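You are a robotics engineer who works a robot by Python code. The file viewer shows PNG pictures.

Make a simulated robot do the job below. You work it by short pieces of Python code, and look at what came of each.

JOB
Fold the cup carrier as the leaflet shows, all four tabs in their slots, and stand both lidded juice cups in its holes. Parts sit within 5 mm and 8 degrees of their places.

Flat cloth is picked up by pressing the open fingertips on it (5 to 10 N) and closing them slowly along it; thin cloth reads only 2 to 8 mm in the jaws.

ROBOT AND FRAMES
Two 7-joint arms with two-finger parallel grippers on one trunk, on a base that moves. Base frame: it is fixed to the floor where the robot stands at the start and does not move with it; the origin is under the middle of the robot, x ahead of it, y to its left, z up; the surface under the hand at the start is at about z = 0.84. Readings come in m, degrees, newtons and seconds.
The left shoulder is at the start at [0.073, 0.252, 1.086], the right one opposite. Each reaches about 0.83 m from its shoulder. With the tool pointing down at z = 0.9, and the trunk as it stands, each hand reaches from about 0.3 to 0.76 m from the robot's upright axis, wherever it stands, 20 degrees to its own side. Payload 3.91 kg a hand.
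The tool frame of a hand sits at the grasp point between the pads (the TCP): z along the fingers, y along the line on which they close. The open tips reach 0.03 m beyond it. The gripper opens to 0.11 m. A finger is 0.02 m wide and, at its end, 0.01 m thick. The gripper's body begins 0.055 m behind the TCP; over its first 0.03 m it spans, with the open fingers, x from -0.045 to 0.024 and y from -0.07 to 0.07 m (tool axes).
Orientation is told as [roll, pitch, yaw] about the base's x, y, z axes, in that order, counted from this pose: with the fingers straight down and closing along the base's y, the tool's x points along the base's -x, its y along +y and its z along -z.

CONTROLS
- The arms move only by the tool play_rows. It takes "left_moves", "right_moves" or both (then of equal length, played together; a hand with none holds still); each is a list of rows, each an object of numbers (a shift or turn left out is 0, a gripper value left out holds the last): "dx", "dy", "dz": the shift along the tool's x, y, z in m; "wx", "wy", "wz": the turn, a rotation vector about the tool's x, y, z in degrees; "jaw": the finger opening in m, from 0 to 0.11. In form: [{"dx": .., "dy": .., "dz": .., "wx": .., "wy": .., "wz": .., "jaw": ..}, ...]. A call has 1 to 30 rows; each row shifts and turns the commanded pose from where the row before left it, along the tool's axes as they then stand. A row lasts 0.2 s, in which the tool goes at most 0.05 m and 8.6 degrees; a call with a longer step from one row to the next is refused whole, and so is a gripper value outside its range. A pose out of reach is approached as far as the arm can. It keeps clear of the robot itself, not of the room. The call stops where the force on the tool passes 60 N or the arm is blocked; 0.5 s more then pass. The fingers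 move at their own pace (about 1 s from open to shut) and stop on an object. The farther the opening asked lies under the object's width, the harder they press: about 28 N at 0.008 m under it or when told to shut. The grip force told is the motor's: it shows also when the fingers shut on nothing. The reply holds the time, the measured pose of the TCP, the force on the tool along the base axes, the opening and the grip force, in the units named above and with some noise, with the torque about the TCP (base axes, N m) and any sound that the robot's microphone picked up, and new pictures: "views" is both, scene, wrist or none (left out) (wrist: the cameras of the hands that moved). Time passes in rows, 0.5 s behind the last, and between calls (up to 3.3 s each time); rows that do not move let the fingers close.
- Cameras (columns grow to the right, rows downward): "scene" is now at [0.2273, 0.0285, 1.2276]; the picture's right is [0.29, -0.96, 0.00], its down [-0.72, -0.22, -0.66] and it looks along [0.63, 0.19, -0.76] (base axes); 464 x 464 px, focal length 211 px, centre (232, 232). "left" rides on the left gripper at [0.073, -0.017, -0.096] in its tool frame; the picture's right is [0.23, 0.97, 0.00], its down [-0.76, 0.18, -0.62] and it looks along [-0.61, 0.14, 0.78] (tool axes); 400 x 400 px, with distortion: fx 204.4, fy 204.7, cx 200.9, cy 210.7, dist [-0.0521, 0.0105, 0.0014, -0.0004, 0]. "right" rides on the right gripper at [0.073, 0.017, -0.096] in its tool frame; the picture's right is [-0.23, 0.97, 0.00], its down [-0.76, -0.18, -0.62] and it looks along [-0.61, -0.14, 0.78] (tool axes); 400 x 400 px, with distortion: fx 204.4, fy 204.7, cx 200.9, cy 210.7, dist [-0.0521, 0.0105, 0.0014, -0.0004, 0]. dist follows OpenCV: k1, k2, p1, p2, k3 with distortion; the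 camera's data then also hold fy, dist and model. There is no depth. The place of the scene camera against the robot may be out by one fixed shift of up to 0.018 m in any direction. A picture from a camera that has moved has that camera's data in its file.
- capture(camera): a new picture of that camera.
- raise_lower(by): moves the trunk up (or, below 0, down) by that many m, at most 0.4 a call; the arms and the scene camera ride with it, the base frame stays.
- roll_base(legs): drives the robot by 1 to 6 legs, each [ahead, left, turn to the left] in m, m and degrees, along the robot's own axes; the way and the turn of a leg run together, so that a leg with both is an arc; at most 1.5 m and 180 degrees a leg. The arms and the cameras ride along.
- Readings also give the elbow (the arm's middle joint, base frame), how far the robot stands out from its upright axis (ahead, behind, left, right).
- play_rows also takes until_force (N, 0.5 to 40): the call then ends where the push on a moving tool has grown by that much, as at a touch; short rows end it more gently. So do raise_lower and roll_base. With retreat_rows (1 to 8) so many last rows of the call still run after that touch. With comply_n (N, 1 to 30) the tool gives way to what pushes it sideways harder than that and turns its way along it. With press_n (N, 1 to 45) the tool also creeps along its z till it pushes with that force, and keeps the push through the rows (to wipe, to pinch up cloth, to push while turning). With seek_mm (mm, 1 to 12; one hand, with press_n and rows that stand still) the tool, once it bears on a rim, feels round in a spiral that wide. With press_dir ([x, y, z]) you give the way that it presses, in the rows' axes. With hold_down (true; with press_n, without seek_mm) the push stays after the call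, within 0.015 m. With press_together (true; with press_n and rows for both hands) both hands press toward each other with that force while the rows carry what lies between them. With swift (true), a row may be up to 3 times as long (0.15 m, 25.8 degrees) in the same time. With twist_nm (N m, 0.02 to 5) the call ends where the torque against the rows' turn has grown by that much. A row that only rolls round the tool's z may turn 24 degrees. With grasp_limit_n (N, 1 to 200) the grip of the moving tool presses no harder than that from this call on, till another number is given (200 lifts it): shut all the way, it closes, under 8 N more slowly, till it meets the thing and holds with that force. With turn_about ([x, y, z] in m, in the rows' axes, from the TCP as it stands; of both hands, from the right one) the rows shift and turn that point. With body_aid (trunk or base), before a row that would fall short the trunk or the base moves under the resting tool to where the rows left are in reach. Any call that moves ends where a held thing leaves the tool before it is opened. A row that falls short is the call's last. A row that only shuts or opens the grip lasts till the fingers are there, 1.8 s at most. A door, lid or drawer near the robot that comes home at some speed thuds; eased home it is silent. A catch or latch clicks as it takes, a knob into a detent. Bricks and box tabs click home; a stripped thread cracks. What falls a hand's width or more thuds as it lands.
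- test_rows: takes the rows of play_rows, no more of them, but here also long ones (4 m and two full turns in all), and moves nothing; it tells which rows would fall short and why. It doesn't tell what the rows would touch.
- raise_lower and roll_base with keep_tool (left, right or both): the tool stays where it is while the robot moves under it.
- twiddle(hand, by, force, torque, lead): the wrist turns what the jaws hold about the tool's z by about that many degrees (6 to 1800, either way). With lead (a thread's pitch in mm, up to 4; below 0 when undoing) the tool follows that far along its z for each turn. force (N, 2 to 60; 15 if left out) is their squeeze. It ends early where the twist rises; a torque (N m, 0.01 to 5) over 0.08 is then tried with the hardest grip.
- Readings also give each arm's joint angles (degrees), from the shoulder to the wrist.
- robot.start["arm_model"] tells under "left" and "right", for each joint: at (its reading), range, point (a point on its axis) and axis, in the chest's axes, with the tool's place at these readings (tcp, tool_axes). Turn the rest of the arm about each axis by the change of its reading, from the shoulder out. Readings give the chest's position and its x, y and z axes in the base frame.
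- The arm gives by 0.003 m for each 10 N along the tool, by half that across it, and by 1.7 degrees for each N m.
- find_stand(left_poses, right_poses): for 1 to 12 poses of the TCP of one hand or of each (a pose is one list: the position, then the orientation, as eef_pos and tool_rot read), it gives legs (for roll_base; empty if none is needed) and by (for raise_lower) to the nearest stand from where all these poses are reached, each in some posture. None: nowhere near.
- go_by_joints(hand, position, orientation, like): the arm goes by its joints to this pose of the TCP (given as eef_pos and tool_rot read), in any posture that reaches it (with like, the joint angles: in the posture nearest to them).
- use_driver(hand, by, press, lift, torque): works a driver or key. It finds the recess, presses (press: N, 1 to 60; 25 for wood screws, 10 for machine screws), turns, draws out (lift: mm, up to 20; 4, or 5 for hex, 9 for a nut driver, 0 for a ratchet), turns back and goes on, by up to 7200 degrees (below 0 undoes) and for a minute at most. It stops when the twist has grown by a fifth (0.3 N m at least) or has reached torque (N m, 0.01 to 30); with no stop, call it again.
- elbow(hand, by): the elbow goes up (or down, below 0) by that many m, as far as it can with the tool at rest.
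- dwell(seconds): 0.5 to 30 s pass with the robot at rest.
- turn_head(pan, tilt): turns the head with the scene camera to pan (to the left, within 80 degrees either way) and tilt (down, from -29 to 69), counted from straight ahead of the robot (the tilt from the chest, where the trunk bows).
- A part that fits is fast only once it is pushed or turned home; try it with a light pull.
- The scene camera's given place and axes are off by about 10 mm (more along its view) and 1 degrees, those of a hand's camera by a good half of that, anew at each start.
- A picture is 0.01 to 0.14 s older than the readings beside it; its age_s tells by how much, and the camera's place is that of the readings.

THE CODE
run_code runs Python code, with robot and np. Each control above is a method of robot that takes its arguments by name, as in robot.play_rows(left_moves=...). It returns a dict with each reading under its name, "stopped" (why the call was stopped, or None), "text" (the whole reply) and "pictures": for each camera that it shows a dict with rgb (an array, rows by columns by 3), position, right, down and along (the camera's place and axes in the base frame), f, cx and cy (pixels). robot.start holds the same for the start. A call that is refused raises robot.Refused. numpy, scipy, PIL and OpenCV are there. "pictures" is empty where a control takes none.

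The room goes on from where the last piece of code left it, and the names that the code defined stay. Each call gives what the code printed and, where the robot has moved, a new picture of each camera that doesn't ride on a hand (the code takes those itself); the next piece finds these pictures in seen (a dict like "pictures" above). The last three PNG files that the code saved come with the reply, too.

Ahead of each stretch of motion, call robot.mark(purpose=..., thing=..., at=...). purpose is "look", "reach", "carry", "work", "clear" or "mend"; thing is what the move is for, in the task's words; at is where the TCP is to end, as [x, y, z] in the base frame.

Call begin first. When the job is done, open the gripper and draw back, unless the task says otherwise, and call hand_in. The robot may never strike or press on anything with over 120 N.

Request:
begin()

```text
The code runs in /workdir/runs/start0.
time: 0.0
left_eef_pos: [0.3912, 0.1822, 1.089]
left_tool_rot: [0.1, 0.0, 0.1]
left_force: [1.5, 0.1, 0.8]
left_torque: [0.02, -0.02, -0.01]
left_gripper_width: 0.1101
left_grip_force: 0.0
left_joint angles: [134.4, 43.0, -69.2, 118.6, 114.6, -110.6, 82.0]
left_elbow: [0.3271, 0.4569, 1.158]
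right_eef_pos: [0.4781, -0.1469, 1.159]
right_tool_rot: [0.1, 0.0, -0.1]
right_force: [0.2, 0.6, 0.8]
right_torque: [0.01, -0.03, 0.0]
right_gripper_width: 0.11
right_grip_force: 0.1
right_joint angles: [143.2, 29.5, -74.6, 90.6, -68.2, 115.0, -111.4]
right_elbow: [0.3502, -0.3908, 1.21]
trunk travel left (down, up): [-0.35, 0.164]
robot x, y, heading: [0.0022, -0.0028, 0.0]
stands out: [0.525, 0.306, 0.531, 0.465]
chest position: [0.0563, -0.0004, 1.0957]
chest axes: [[0.8595, 0.0, -0.5112], [0.0, 1.0, 0.0], [0.5112, 0.0, 0.8595]]
head pan, tilt: [16.6, 49.0]
at 0 s; pictures: scene
```

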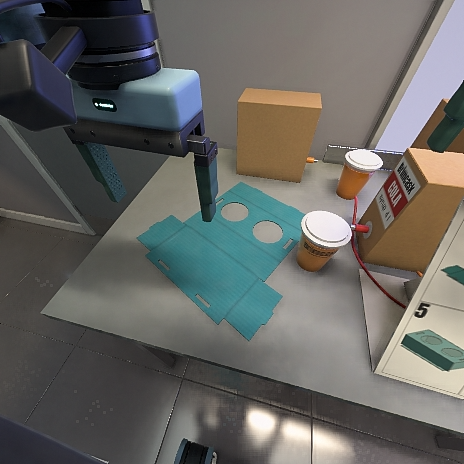

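```python
import numpy as np, cv2
from PIL import Image
print(robot.start.keys())
print(robot.start['arm_model'])
def save(p,name,s=2):
    im=Image.fromarray(p['rgb'].astype('uint8')); im.resize((im.width*s,im.height*s),Image.BICUBIC).save(name)
P={}
for c in ['scene','left','right']:
    r=robot.capture(camera=c)
    print(r.keys()); print(r['text'])
    p=r['pictures'][c]; P[c]=p
    print({k:v for k,v in p.items() if k!='rgb'})
    save(p,c+'.png',2)
```

```text
dict_keys(['stopped', 'text', 'time', 'left_eef_pos', 'left_tool_rot', 'left_force', 'left_torque', 'left_gripper_width', 'left_grip_force', 'left_joint angles', 'left_elbow', 'right_eef_pos', 'right_tool_rot', 'right_force', 'right_torque', 'right_gripper_width', 'right_grip_force', 'right_joint angles', 'right_elbow', 'trunk travel left (down, up)', 'robot x, y, heading', 'stands out', 'chest position', 'chest axes', 'head pan, tilt', 'pictures', 'arm_model'])
{'left': {'at': [134.4, 43.04, -69.18, 118.6, 114.62, -110.64, 82.02], 'range': [[-66.0, 170.0], [-23.0, 147.0], [-147.0, 147.0], [2.0, 144.0], [-164.0, 164.0], [-115.0, 115.0], [-172.0, 172.0]], 'point': [[0.02, 0.182, 0.0], [0.02, 0.252, 0.0], [0.0721, 0.3201, 0.0511], [0.2, 0.4586, 0.1912], [0.21, 0.3757, 0.2511], [0.1958, 0.1822, 0.3284], [0.2239, 0.1822, 0.2811]], 'axis': [[0.0, -1.0, 0.0], [-0.6996, 0.0, 0.7145], [-0.5222, -0.6825, -0.5113], [0.8273, -0.2598, -0.4981], [0.0682, 0.9265, -0.3701], [-0.8516, -0.1392, -0.5054], [-0.5105, 0.0006, 0.8599]], 'slides': [False, False, False, False, False, False, False], 'tcp': [0.2928, 0.1821, 0.165], 'tool_axes': [[-0.8599, -0.0004, -0.5105], [0.0, 1.0, -0.0007], [0.5105, -0.0006, -0.8599]]}, 'right': {'at': [143.17, 29.53, -74.64, 90.56, -68.22, 115.02, -111.37], 'range': [[-66.0, 170.0], [-23.0, 147.0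], [-147.0, 147.0], [2.0, 144.0], [-164.0, 164.0], [-115.0, 115.0], [-172.0, 172.0]], 'point': [[0.02, -0.182, 0.0], [0.02, -0.252, 0.0], [0.0721, -0.3012, 0.0695], [0.1958, -0.3909, 0.248], [0.2181, -0.3225, 0.3214], [0.2322, -0.1462, 0.4326], [0.2603, -0.1462, 0.3853]], 'axis': [[0.0, -1.0, 0.0], [0.8005, 0.0, -0.5994], [0.5215, -0.4929, 0.6965], [-0.8501, -0.2305, 0.4735], [0.0678, 0.8438, 0.5324], [-0.8003, 0.3646, -0.4759], [0.5111, 0.0001, -0.8595]], 'slides': [False, False, False, False, False, False, False], 'tcp': [0.3294, -0.1462, 0.2693], 'tool_axes': [[-0.8595, 0.0002, -0.5111], [0.0001, 1.0, 0.0001], [0.5111, 0.0001, -0.8595]]}}
dict_keys(['stopped', 'text', 'taken', 'pictures'])
taken
{'position': array([0.2273, 0.0285, 1.2276]), 'right': array([ 0.2861, -0.9582,  0.    ]), 'down': array([-0.7236, -0.2161, -0.6555]), 'along': array([ 0.6281,  0.1876, -0.7552]), 'f': 211.1, 'cx': 232.0, 'cy': 232.0, 'age_s': 0.039}
dict_keys(['stopped', 'text', 'taken', 'pictures'])
taken
{'position': array([0.3198, 0.1666, 1.1835]), 'right': array([-2.288e-01,  9.735e-01, -7.000e-04]), 'down': array([0.7612, 0.1794, 0.6232]), 'along': array([ 0.6068,  0.1421, -0.782 ]), 'f': 204.4, 'cx': 200.9, 'cy': 210.7, 'fy': 204.7, 'dist': array([-0.0521,  0.0105,  0.0014, -0.0004,  0.    ]), 'model': 'radial', 'age_s': 0.022}
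dict_keys(['stopped', 'text', 'taken', 'pictures'])
taken
{'position': array([ 0.404 , -0.1303,  1.2553]), 'right': array([2.269e-01, 9.739e-01, 5.000e-04]), 'down': array([ 0.7618, -0.1778,  0.623 ]), 'along': array([ 0.6068, -0.141 , -0.7823]), 'f': 204.4, 'cx': 200.9, 'cy': 210.7, 'fy': 204.7, 'dist': array([-0.0521,  0.0105,  0.0014, -0.0004,  0.    ]), 'model': 'radial', 'age_s': 0.044}
at 0 s; pictures: scene.png, left.png, right.png
```

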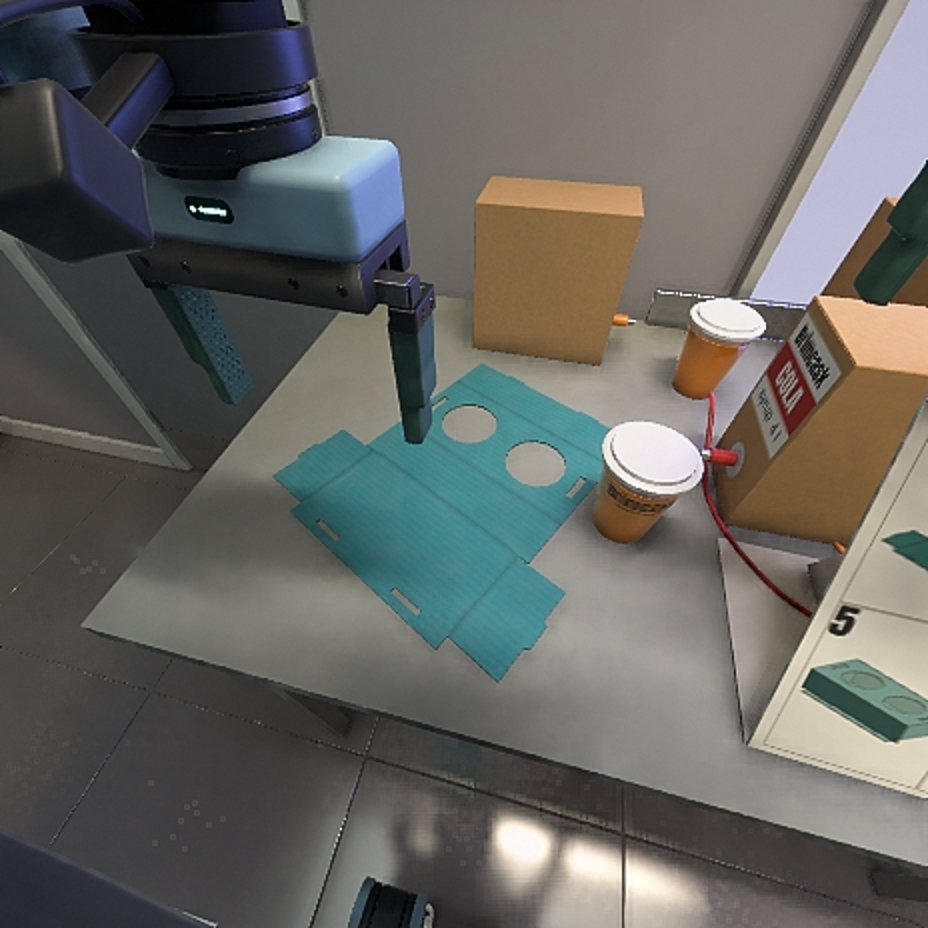

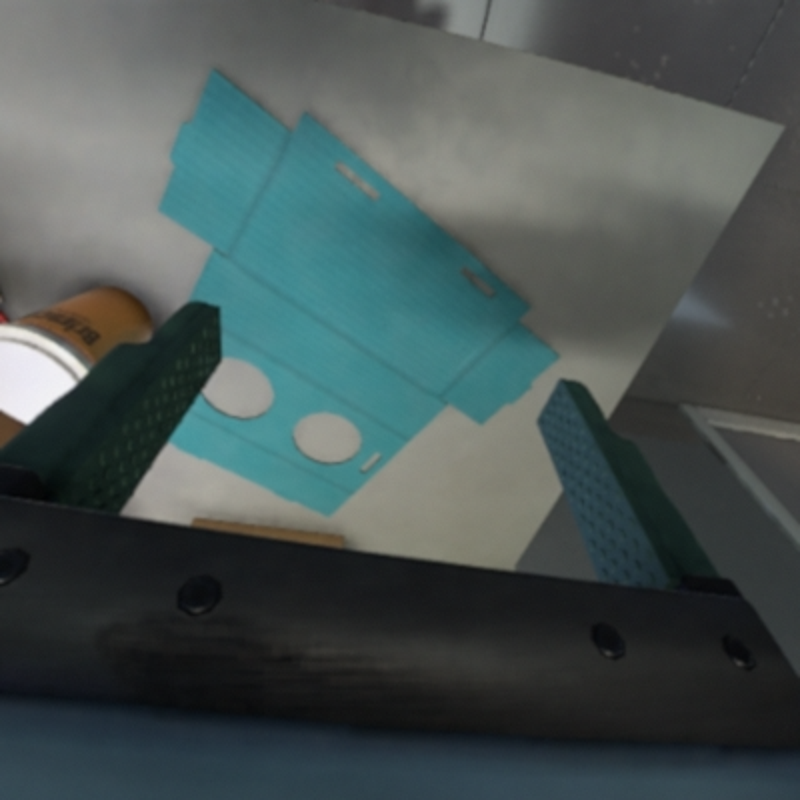

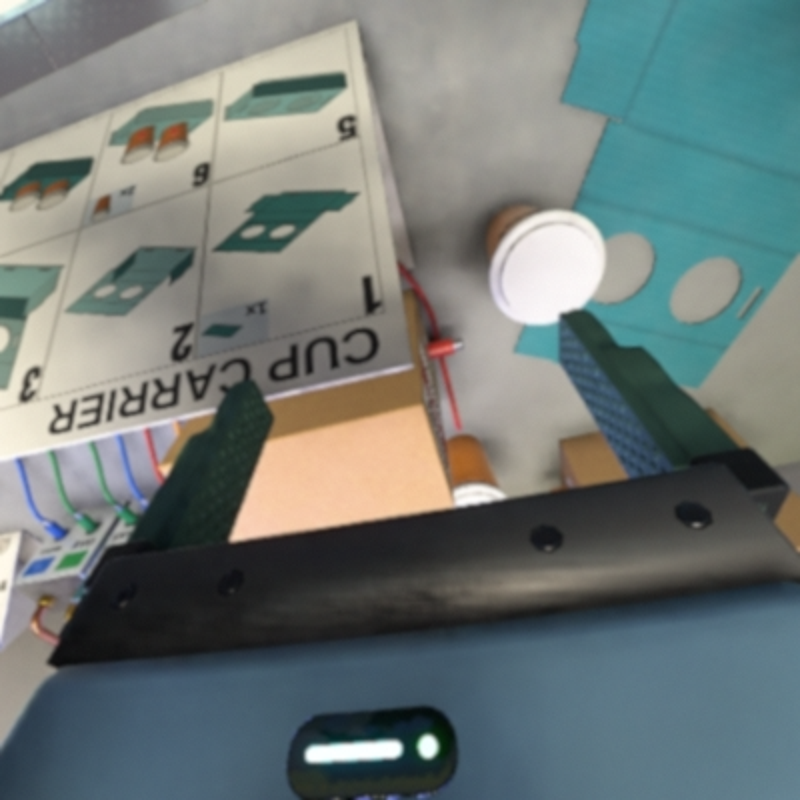

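```python
robot.mark(purpose="look",thing="leaflet",at=[0.4781,-0.1469,1.159])
r=robot.turn_head(pan=-48,tilt=42)
print(r['text'])
p=r['pictures']['scene']; P['leaf']=p
print({k:v for k,v in p.items() if k!='rgb'})
save(p,'leaf.png',3)
```

```text
time: 1.8
left_eef_pos: [0.3912, 0.1822, 1.089]
left_tool_rot: [0.1, 0.0, 0.1]
left_force: [0.2, 0.4, -0.2]
left_torque: [-0.02, 0.02, 0.0]
left_gripper_width: 0.1101
left_grip_force: 0.1
left_joint angles: [134.4, 43.0, -69.2, 118.6, 114.6, -110.6, 82.0]
left_elbow: [0.3271, 0.4569, 1.158]
right_eef_pos: [0.4781, -0.1469, 1.159]
right_tool_rot: [0.1, 0.0, -0.1]
right_force: [-0.4, 0.4, -0.1]
right_torque: [0.03, -0.03, -0.01]
right_gripper_width: 0.11
right_grip_force: 0.1
right_joint angles: [143.2, 29.5, -74.6, 90.6, -68.2, 115.0, -111.4]
right_elbow: [0.3502, -0.3908, 1.21]
trunk travel left (down, up): [-0.35, 0.164]
robot x, y, heading: [0.0022, -0.0028, 0.0]
stands out: [0.525, 0.306, 0.531, 0.465]
chest position: [0.0563, -0.0004, 1.0957]
chest axes: [[0.8595, 0.0, -0.5112], [0.0, 1.0, 0.0], [0.5112, 0.0, 0.8595]]
head pan, tilt: [-47.9, 42.1]
{'position': array([ 0.2043, -0.0802,  1.2403]), 'right': array([-0.742 , -0.6704,  0.    ]), 'down': array([-0.4491,  0.4971, -0.7425]), 'along': array([ 0.4977, -0.5509, -0.6699]), 'f': 211.1, 'cx': 232.0, 'cy': 232.0, 'age_s': 0.03}
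at 2 s; pictures: scene, leaf.png
```

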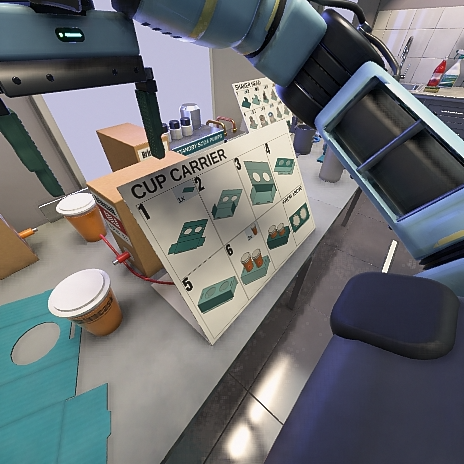

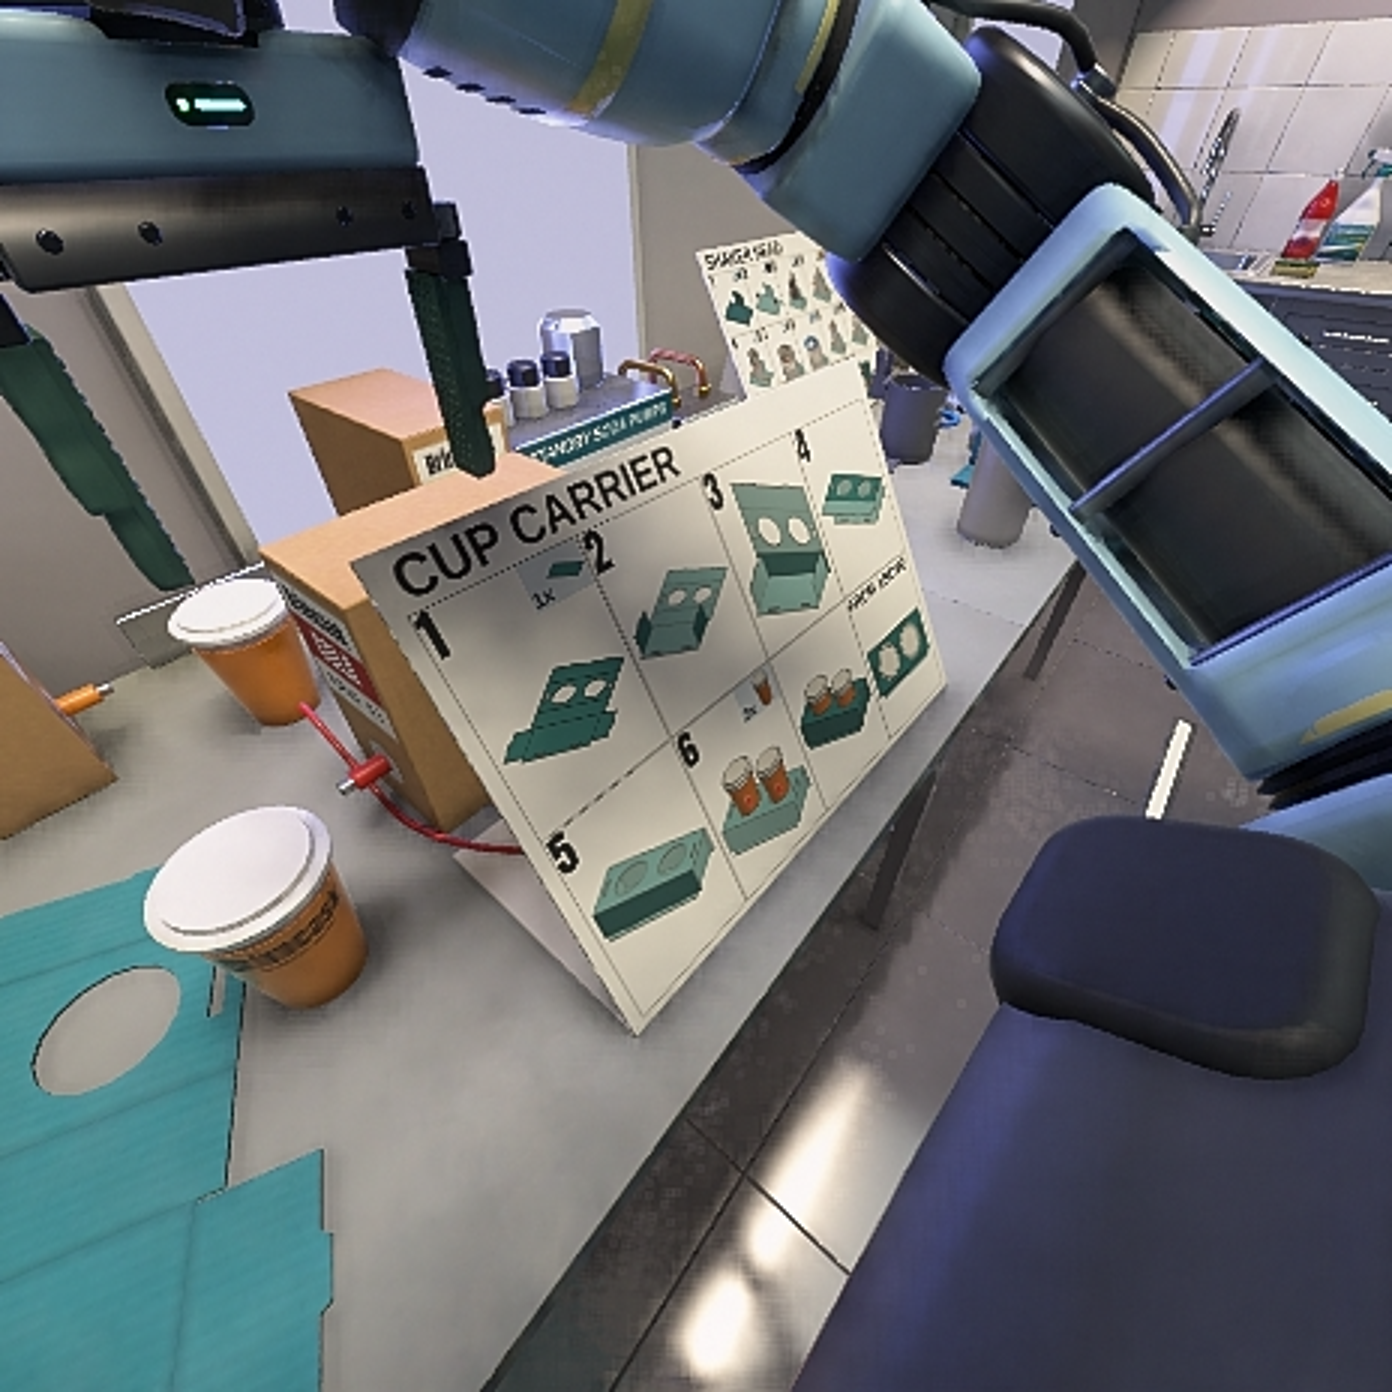

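```python
def avg(c,n=8):
    ps=[robot.capture(camera=c)['pictures'][c] for i in range(n)]
    p=dict(ps[-1]); p['rgb']=np.mean([q['rgb'].astype(float) for q in ps],0); return p
L=avg('scene',10); P['leaf']=L
src=np.float32([[352,562],[858,366],[946,687],[638,1035]])/3-0.33
W,H=1600,960
M=cv2.getPerspectiveTransform(src,np.float32([[0,0],[W,0],[W,H],[0,H]]))
o=cv2.warpPerspective(L['rgb'].astype('float32'),M,(W,H),flags=cv2.INTER_LANCZOS4)
Image.fromarray(np.clip(o,0,255).astype('uint8')).save('leafrect.png')
R_=avg('right',10);P['right']=R_
im=Image.fromarray(R_['rgb'].astype('uint8')).crop((0,0,220,240)).rotate(180).resize((1320,1440),Image.LANCZOS); im.save('r.png')
```

```text
at 2 s; pictures: leafrect.png, r.png
```

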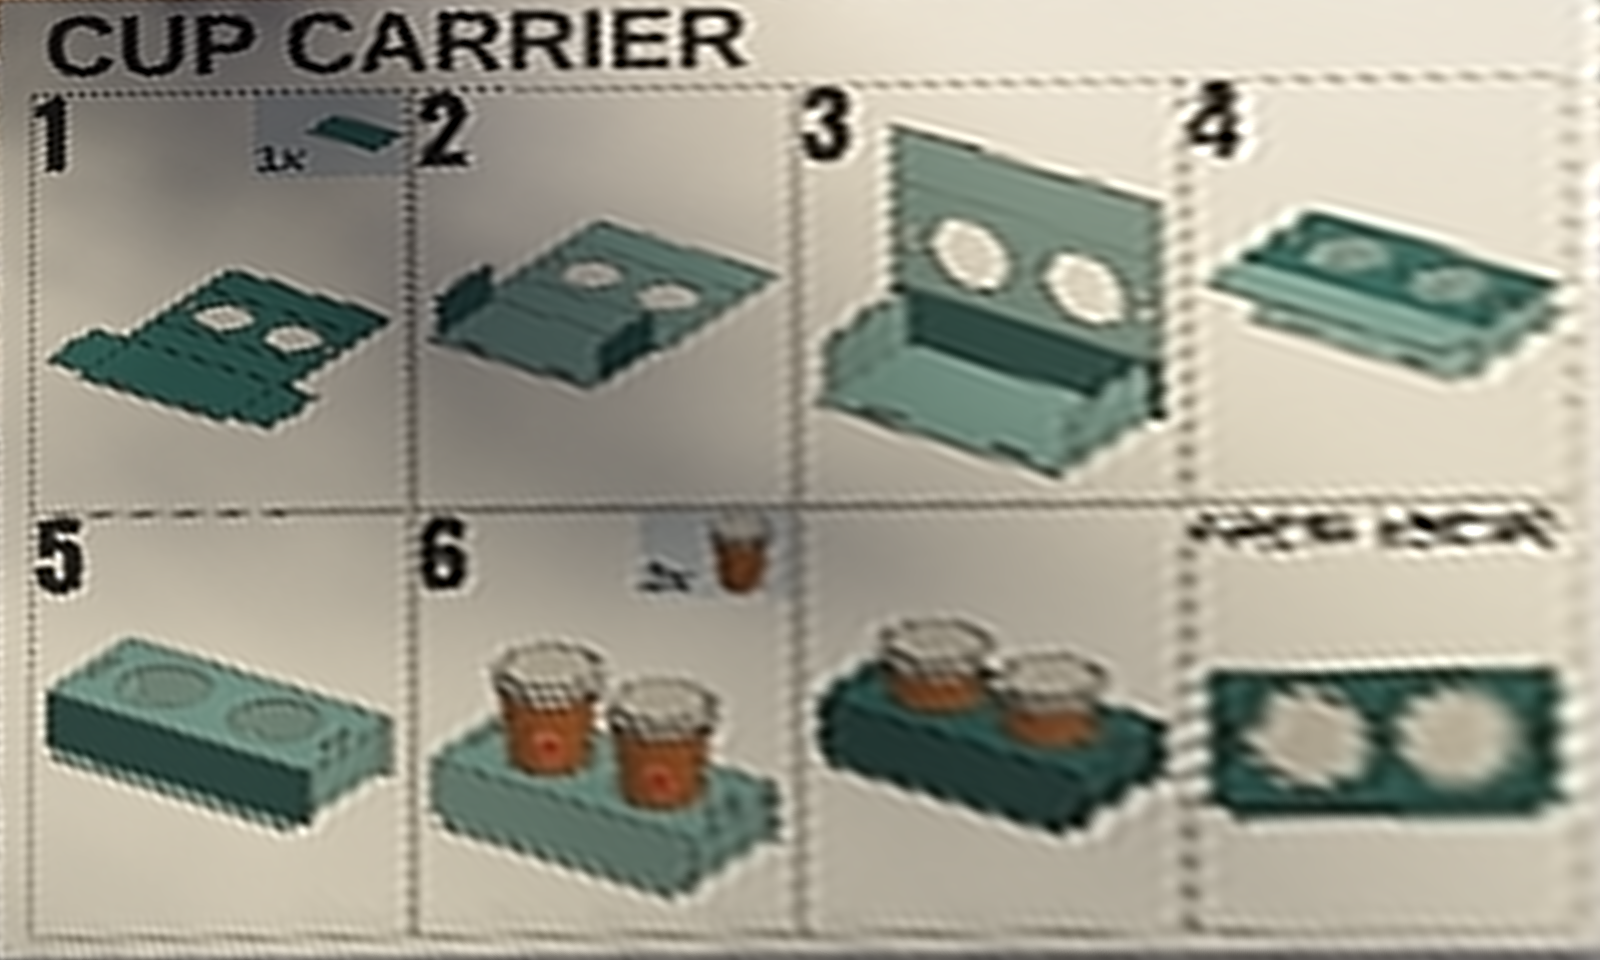

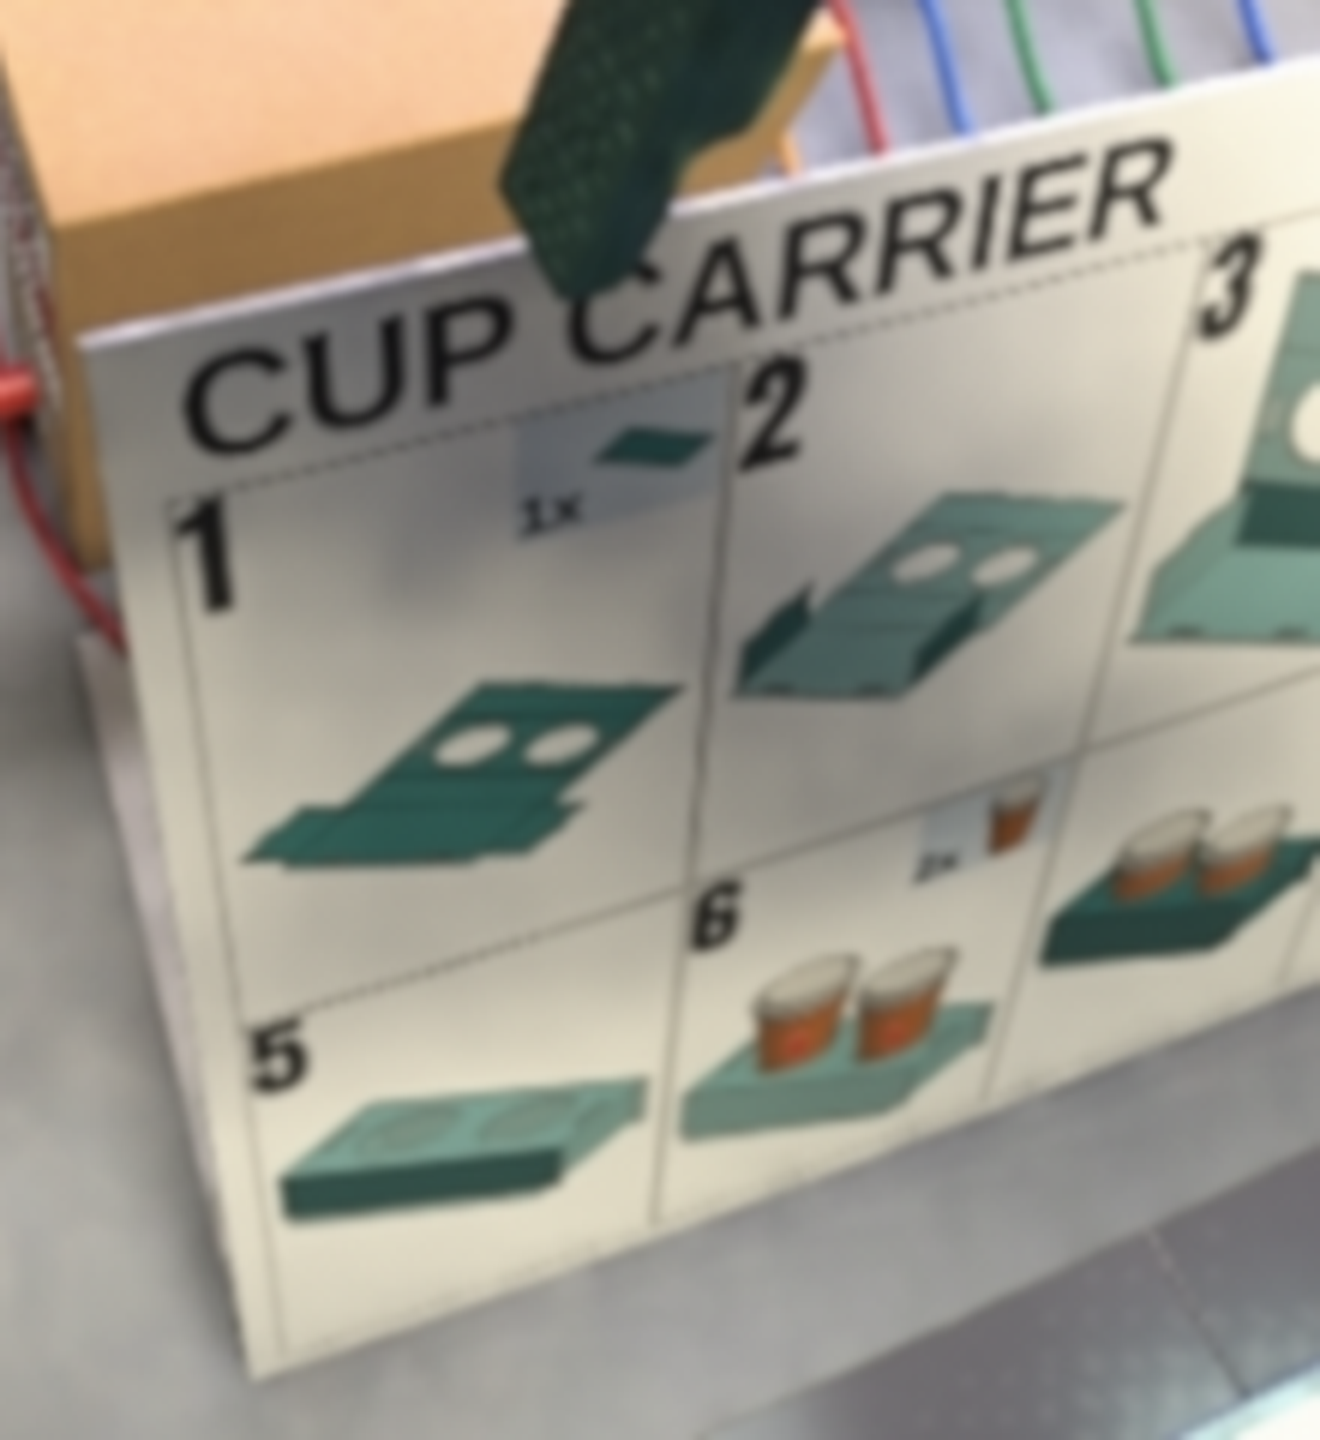

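```python
robot.mark(purpose="look",thing="cup carrier",at=[0.3912,0.1822,1.089])
r=robot.turn_head(pan=14,tilt=56)
def proj(p,X):
    X=np.asarray(X,float); d=X-p['position']
    x=d@p['right']; y=d@p['down']; z=d@p['along']
    x=x/z;y=y/z
    if 'dist' in p:
        k1,k2,p1,p2,k3=p['dist']; r2=x*x+y*y; k=1+k1*r2+k2*r2*r2+k3*r2**3
        x,y=x*k+2*p1*x*y+p2*(r2+2*x*x), y*k+p1*(r2+2*y*y)+2*p2*x*y
    return np.stack([p['cx']+p['f']*x,p['cy']+p.get('fy',p['f'])*y],-1)
def ray(p,u,v):
    x=(u-p['cx'])/p['f']; y=(v-p['cy'])/p.get('fy',p['f'])
    if 'dist' in p:
        x,y=cv2.undistortPoints(np.array([[[x,y]]],float),np.eye(3),np.array(p['dist'],float))[0,0]
    d=p['along']+x*p['right']+y*p['down']; return d/np.linalg.norm(d)
def onz(p,u,v,z):
    d=ray(p,u,v); return p['position']+d*(z-p['position'][2])/d[2]
def tri(obs):
    A=np.zeros((3,3));b=np.zeros(3)
    for p,u,v in obs:
        d=ray(p,u,v); M=np.eye(3)-np.outer(d,d); A+=M; b+=M@p['position']
    X=np.linalg.solve(A,b); return X,[np.round(proj(p,X)-[u,v],1) for p,u,v in obs]
def ortho(p,z,name,x0=0.25,x1=0.85,y0=-0.15,y1=0.45,res=0.0005,grid=True):
    xs=np.arange(x1,x0,-res); ys=np.arange(y1,y0,-res)
    X,Y=np.meshgrid(xs,ys,indexing='ij'); Q=np.stack([X,Y,np.full_like(X,z)],-1)
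    uv=proj(p,Q).astype('float32')
    o=cv2.remap(p['rgb'].astype('float32'),uv[...,0]-0.5,uv[...,1]-0.5,cv2.INTER_CUBIC)
    o=np.ascontiguousarray(np.clip(o,0,255).astype('uint8'))
    if grid:
        for x in np.arange(np.ceil(x0*20)/20,x1,0.05):
            i=int(round((x1-x)/res)); cv2.putText(o,'%.2f'%x,(0,i),0,0.5,(255,255,0),1)
            for y in np.arange(np.ceil(y0*20)/20,y1,0.05):
                j=int(round((y1-y)/res)); cv2.drawMarker(o,(j,i),(255,255,0),0,8,1)
        for y in np.arange(np.ceil(y0*20)/20,y1,0.05):
            j=int(round((y1-y)/res)); cv2.putText(o,'%.2f'%y,(j,15),0,0.5,(255,255,0),1)
    if name: Image.fromarray(o).save(name)
    return o
S=avg('scene',8); P['scene2']=S
Lh=avg('left',8); P['left']=Lh
ortho(S,0.84,'o1.png'); ortho(Lh,0.84,'o2.png'); ortho(P['right'],0.84,'o3.png')
```

```text
at 3 s; pictures: scene, o1.png, o2.png, o3.png
```

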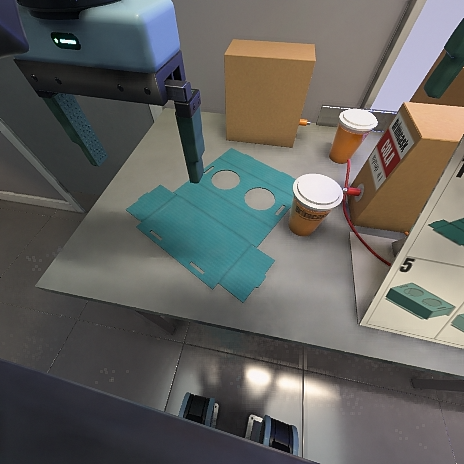

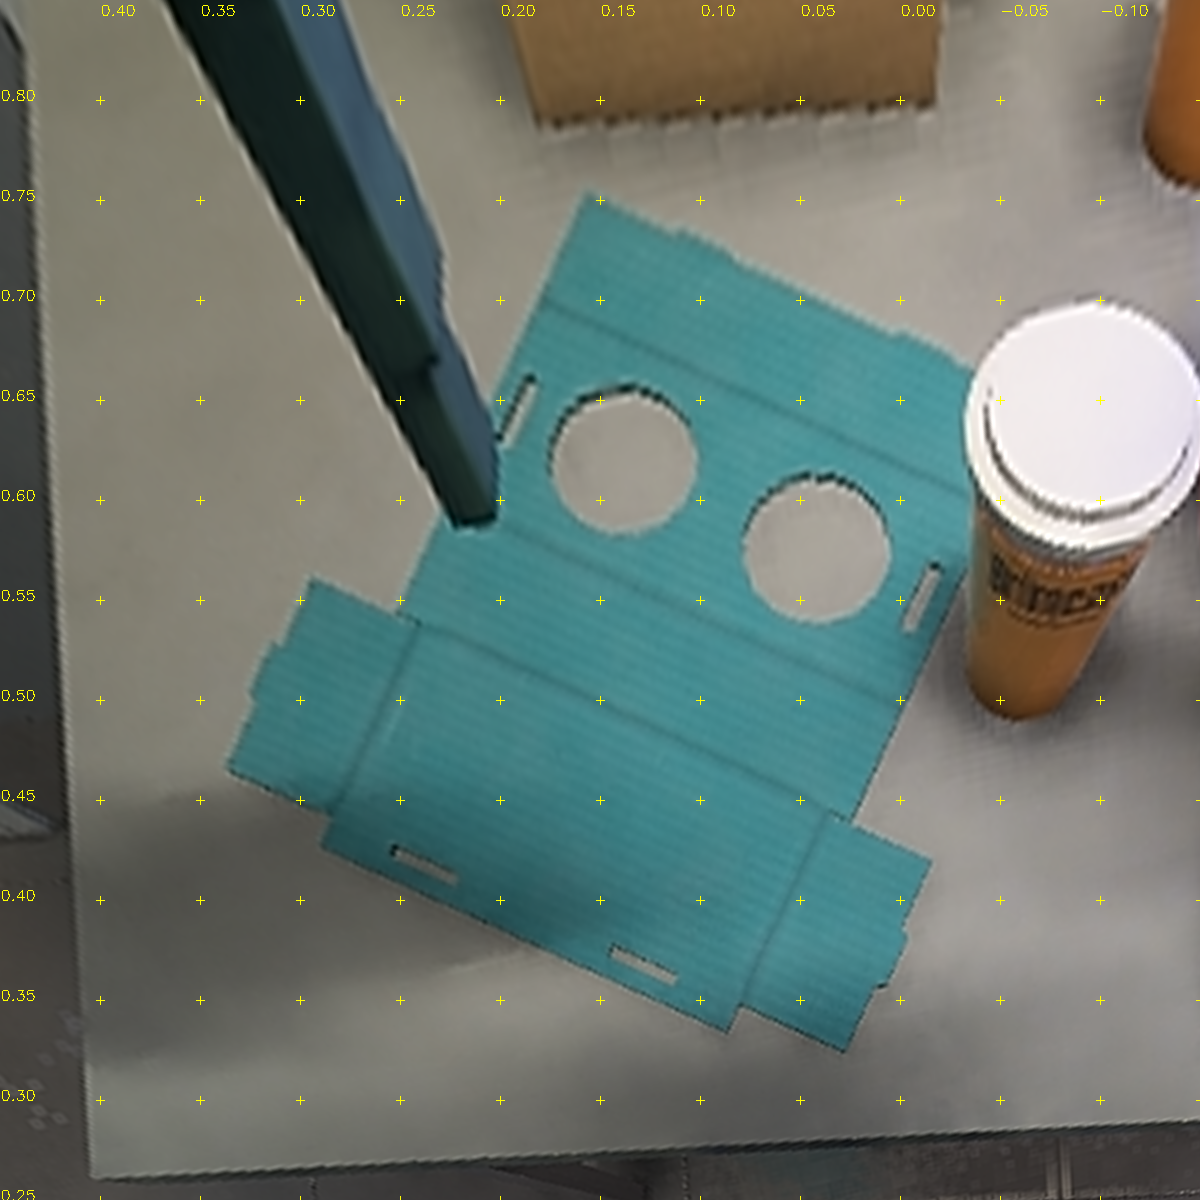

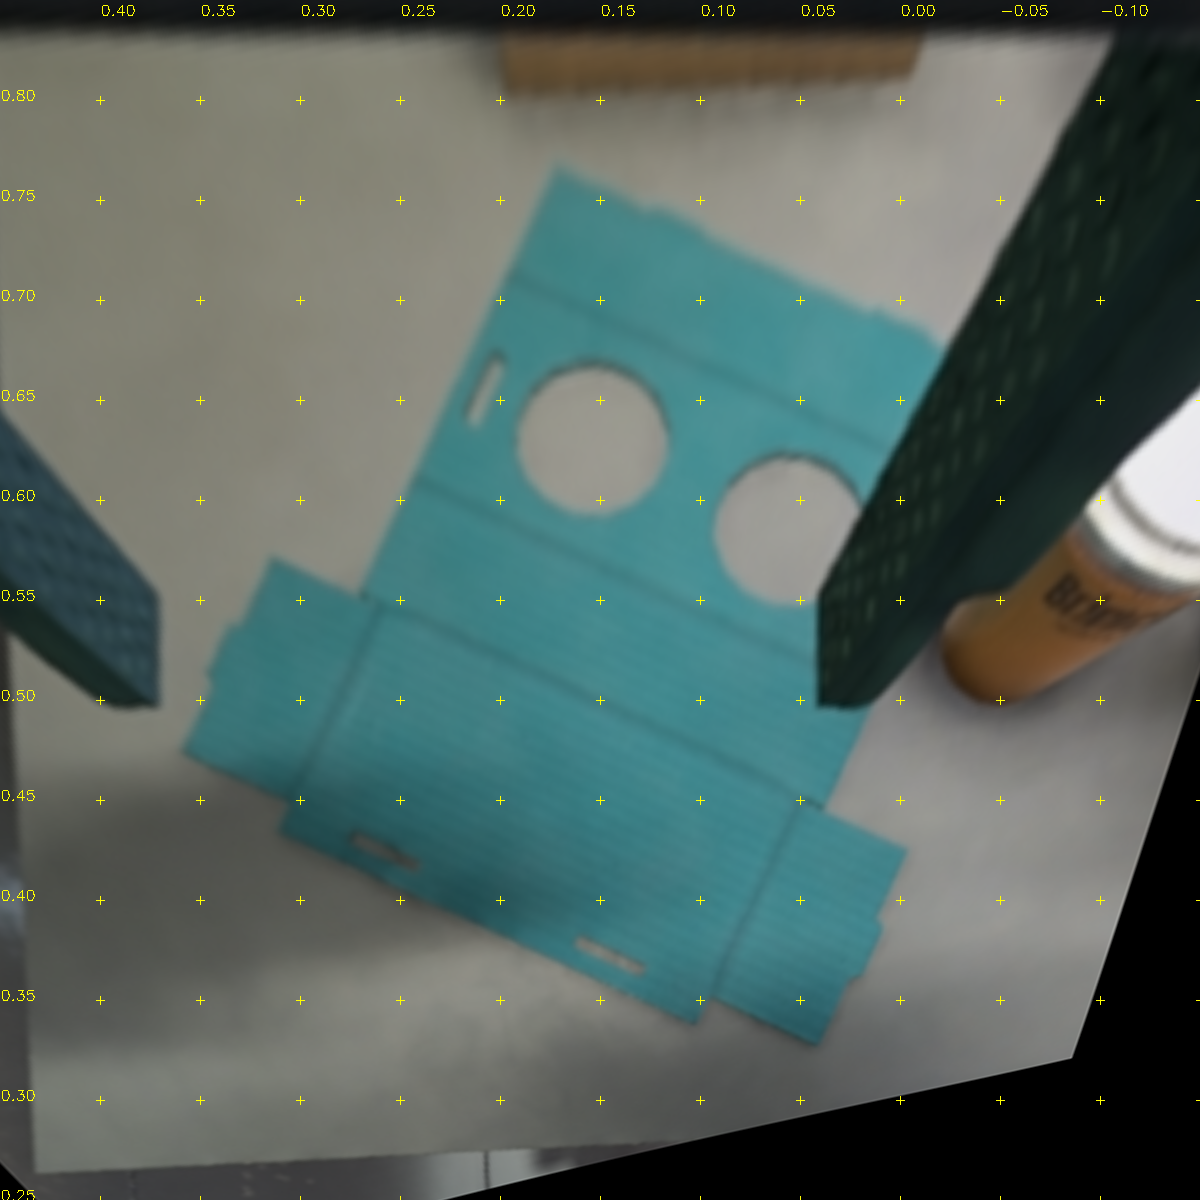

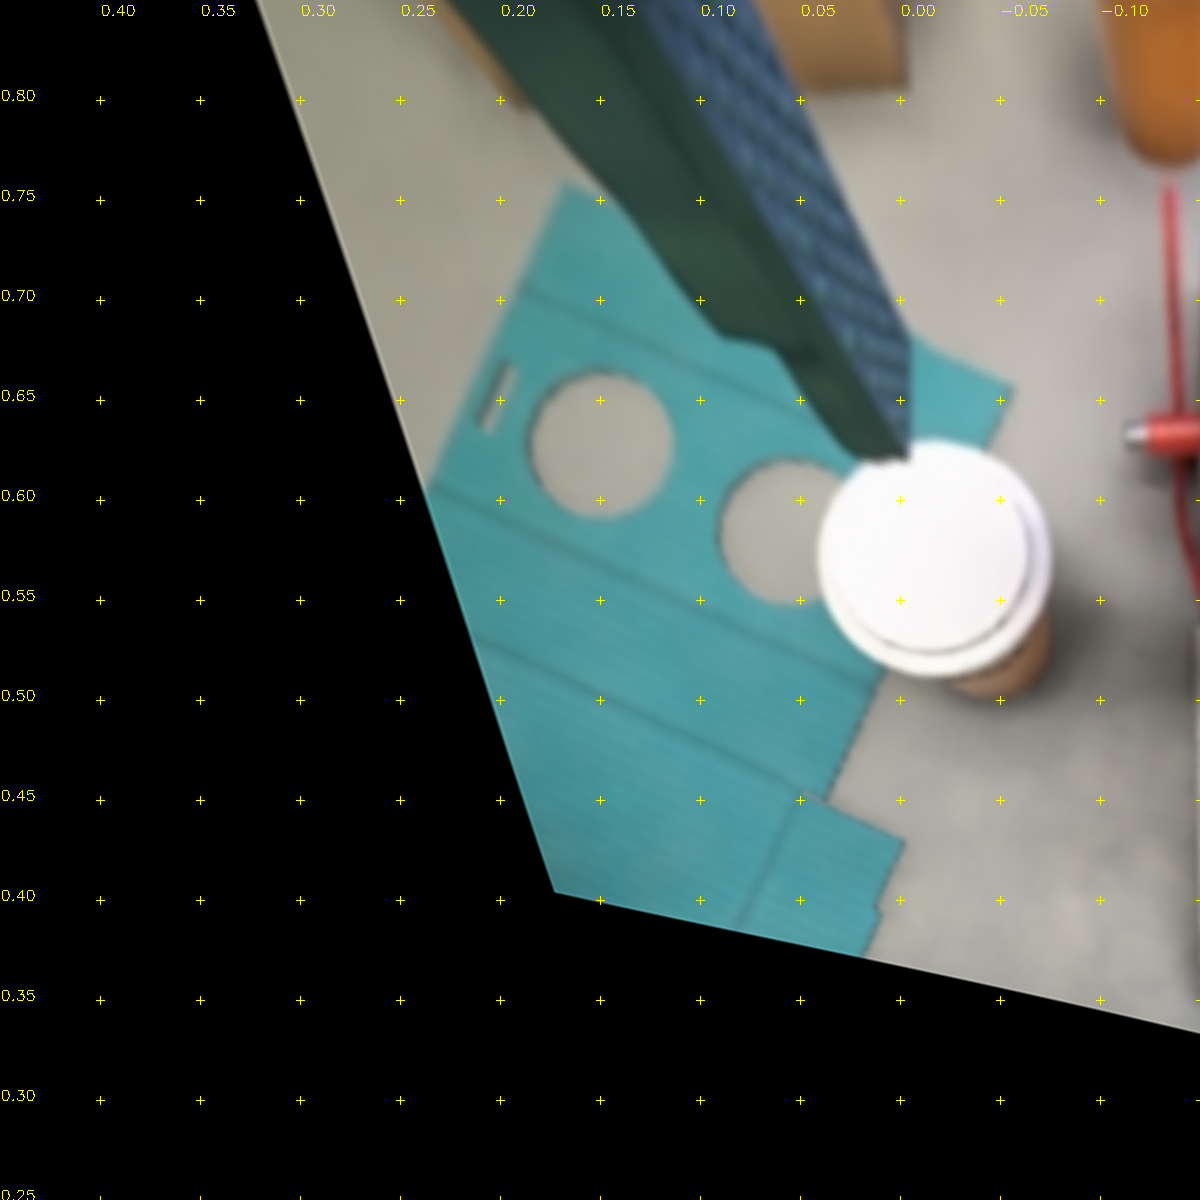

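```python
class Fr:
    def __init__(s,o,ang):
        s.o=np.array(o,float); s.ang=ang; a=np.radians(ang)
        s.v=np.array([np.cos(a),np.sin(a),0]); s.u=np.array([-np.sin(a),np.cos(a),0]); s.w=np.array([0,0,1.])
    def __call__(s,u,v,w=0):
        return s.o+np.multiply.outer(u,s.u)+np.multiply.outer(v,s.v)+np.multiply.outer(w,s.w)
    def inv(s,X):
        d=np.asarray(X)-s.o; return np.stack([d@s.u,d@s.v,d@s.w],-1)
def orthoC(p,F,w,name,u0=-0.2,u1=0.2,v0=-0.14,v1=0.26,res=0.0003,step=0.02):
    us=np.arange(u1,u0,-res); vs=np.arange(v1,v0,-res)
    V,U=np.meshgrid(vs,us,indexing='ij'); Q=F(U,V,np.full_like(U,w))
    uv=proj(p,Q).astype('float32')
    o=cv2.remap(p['rgb'].astype('float32'),uv[...,0]-0.5,uv[...,1]-0.5,cv2.INTER_CUBIC)
    o=np.ascontiguousarray(np.clip(o,0,255).astype('uint8'))
    for v in np.arange(np.ceil(v0/step)*step,v1,step):
        i=int(round((v1-v)/res)); cv2.putText(o,'%d'%round(v*1000),(0,i),0,0.5,(255,255,0),1)
        for u in np.arange(np.ceil(u0/step)*step,u1,step):
            j=int(round((u1-u)/res)); cv2.drawMarker(o,(j,i),(255,255,0),0,6,1)
    for u in np.arange(np.ceil(u0/step)*step,u1,step):
        j=int(round((u1-u)/res)); cv2.putText(o,'%d'%round(u*1000),(j-10,15),0,0.5,(255,255,0),1)
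    if name: Image.fromarray(o).save(name)
    return o
orthoC(P['left'],Fr([0.497,0.1555,0.84],-24.9),0,'o1.png')
orthoC(P['scene2'],Fr([0.490,0.1385,0.84],-25.0),0,'o2.png')
save(P['scene2'],'s.png',3)
```

```text
at 3 s; pictures: o1.png, o2.png, s.png
```

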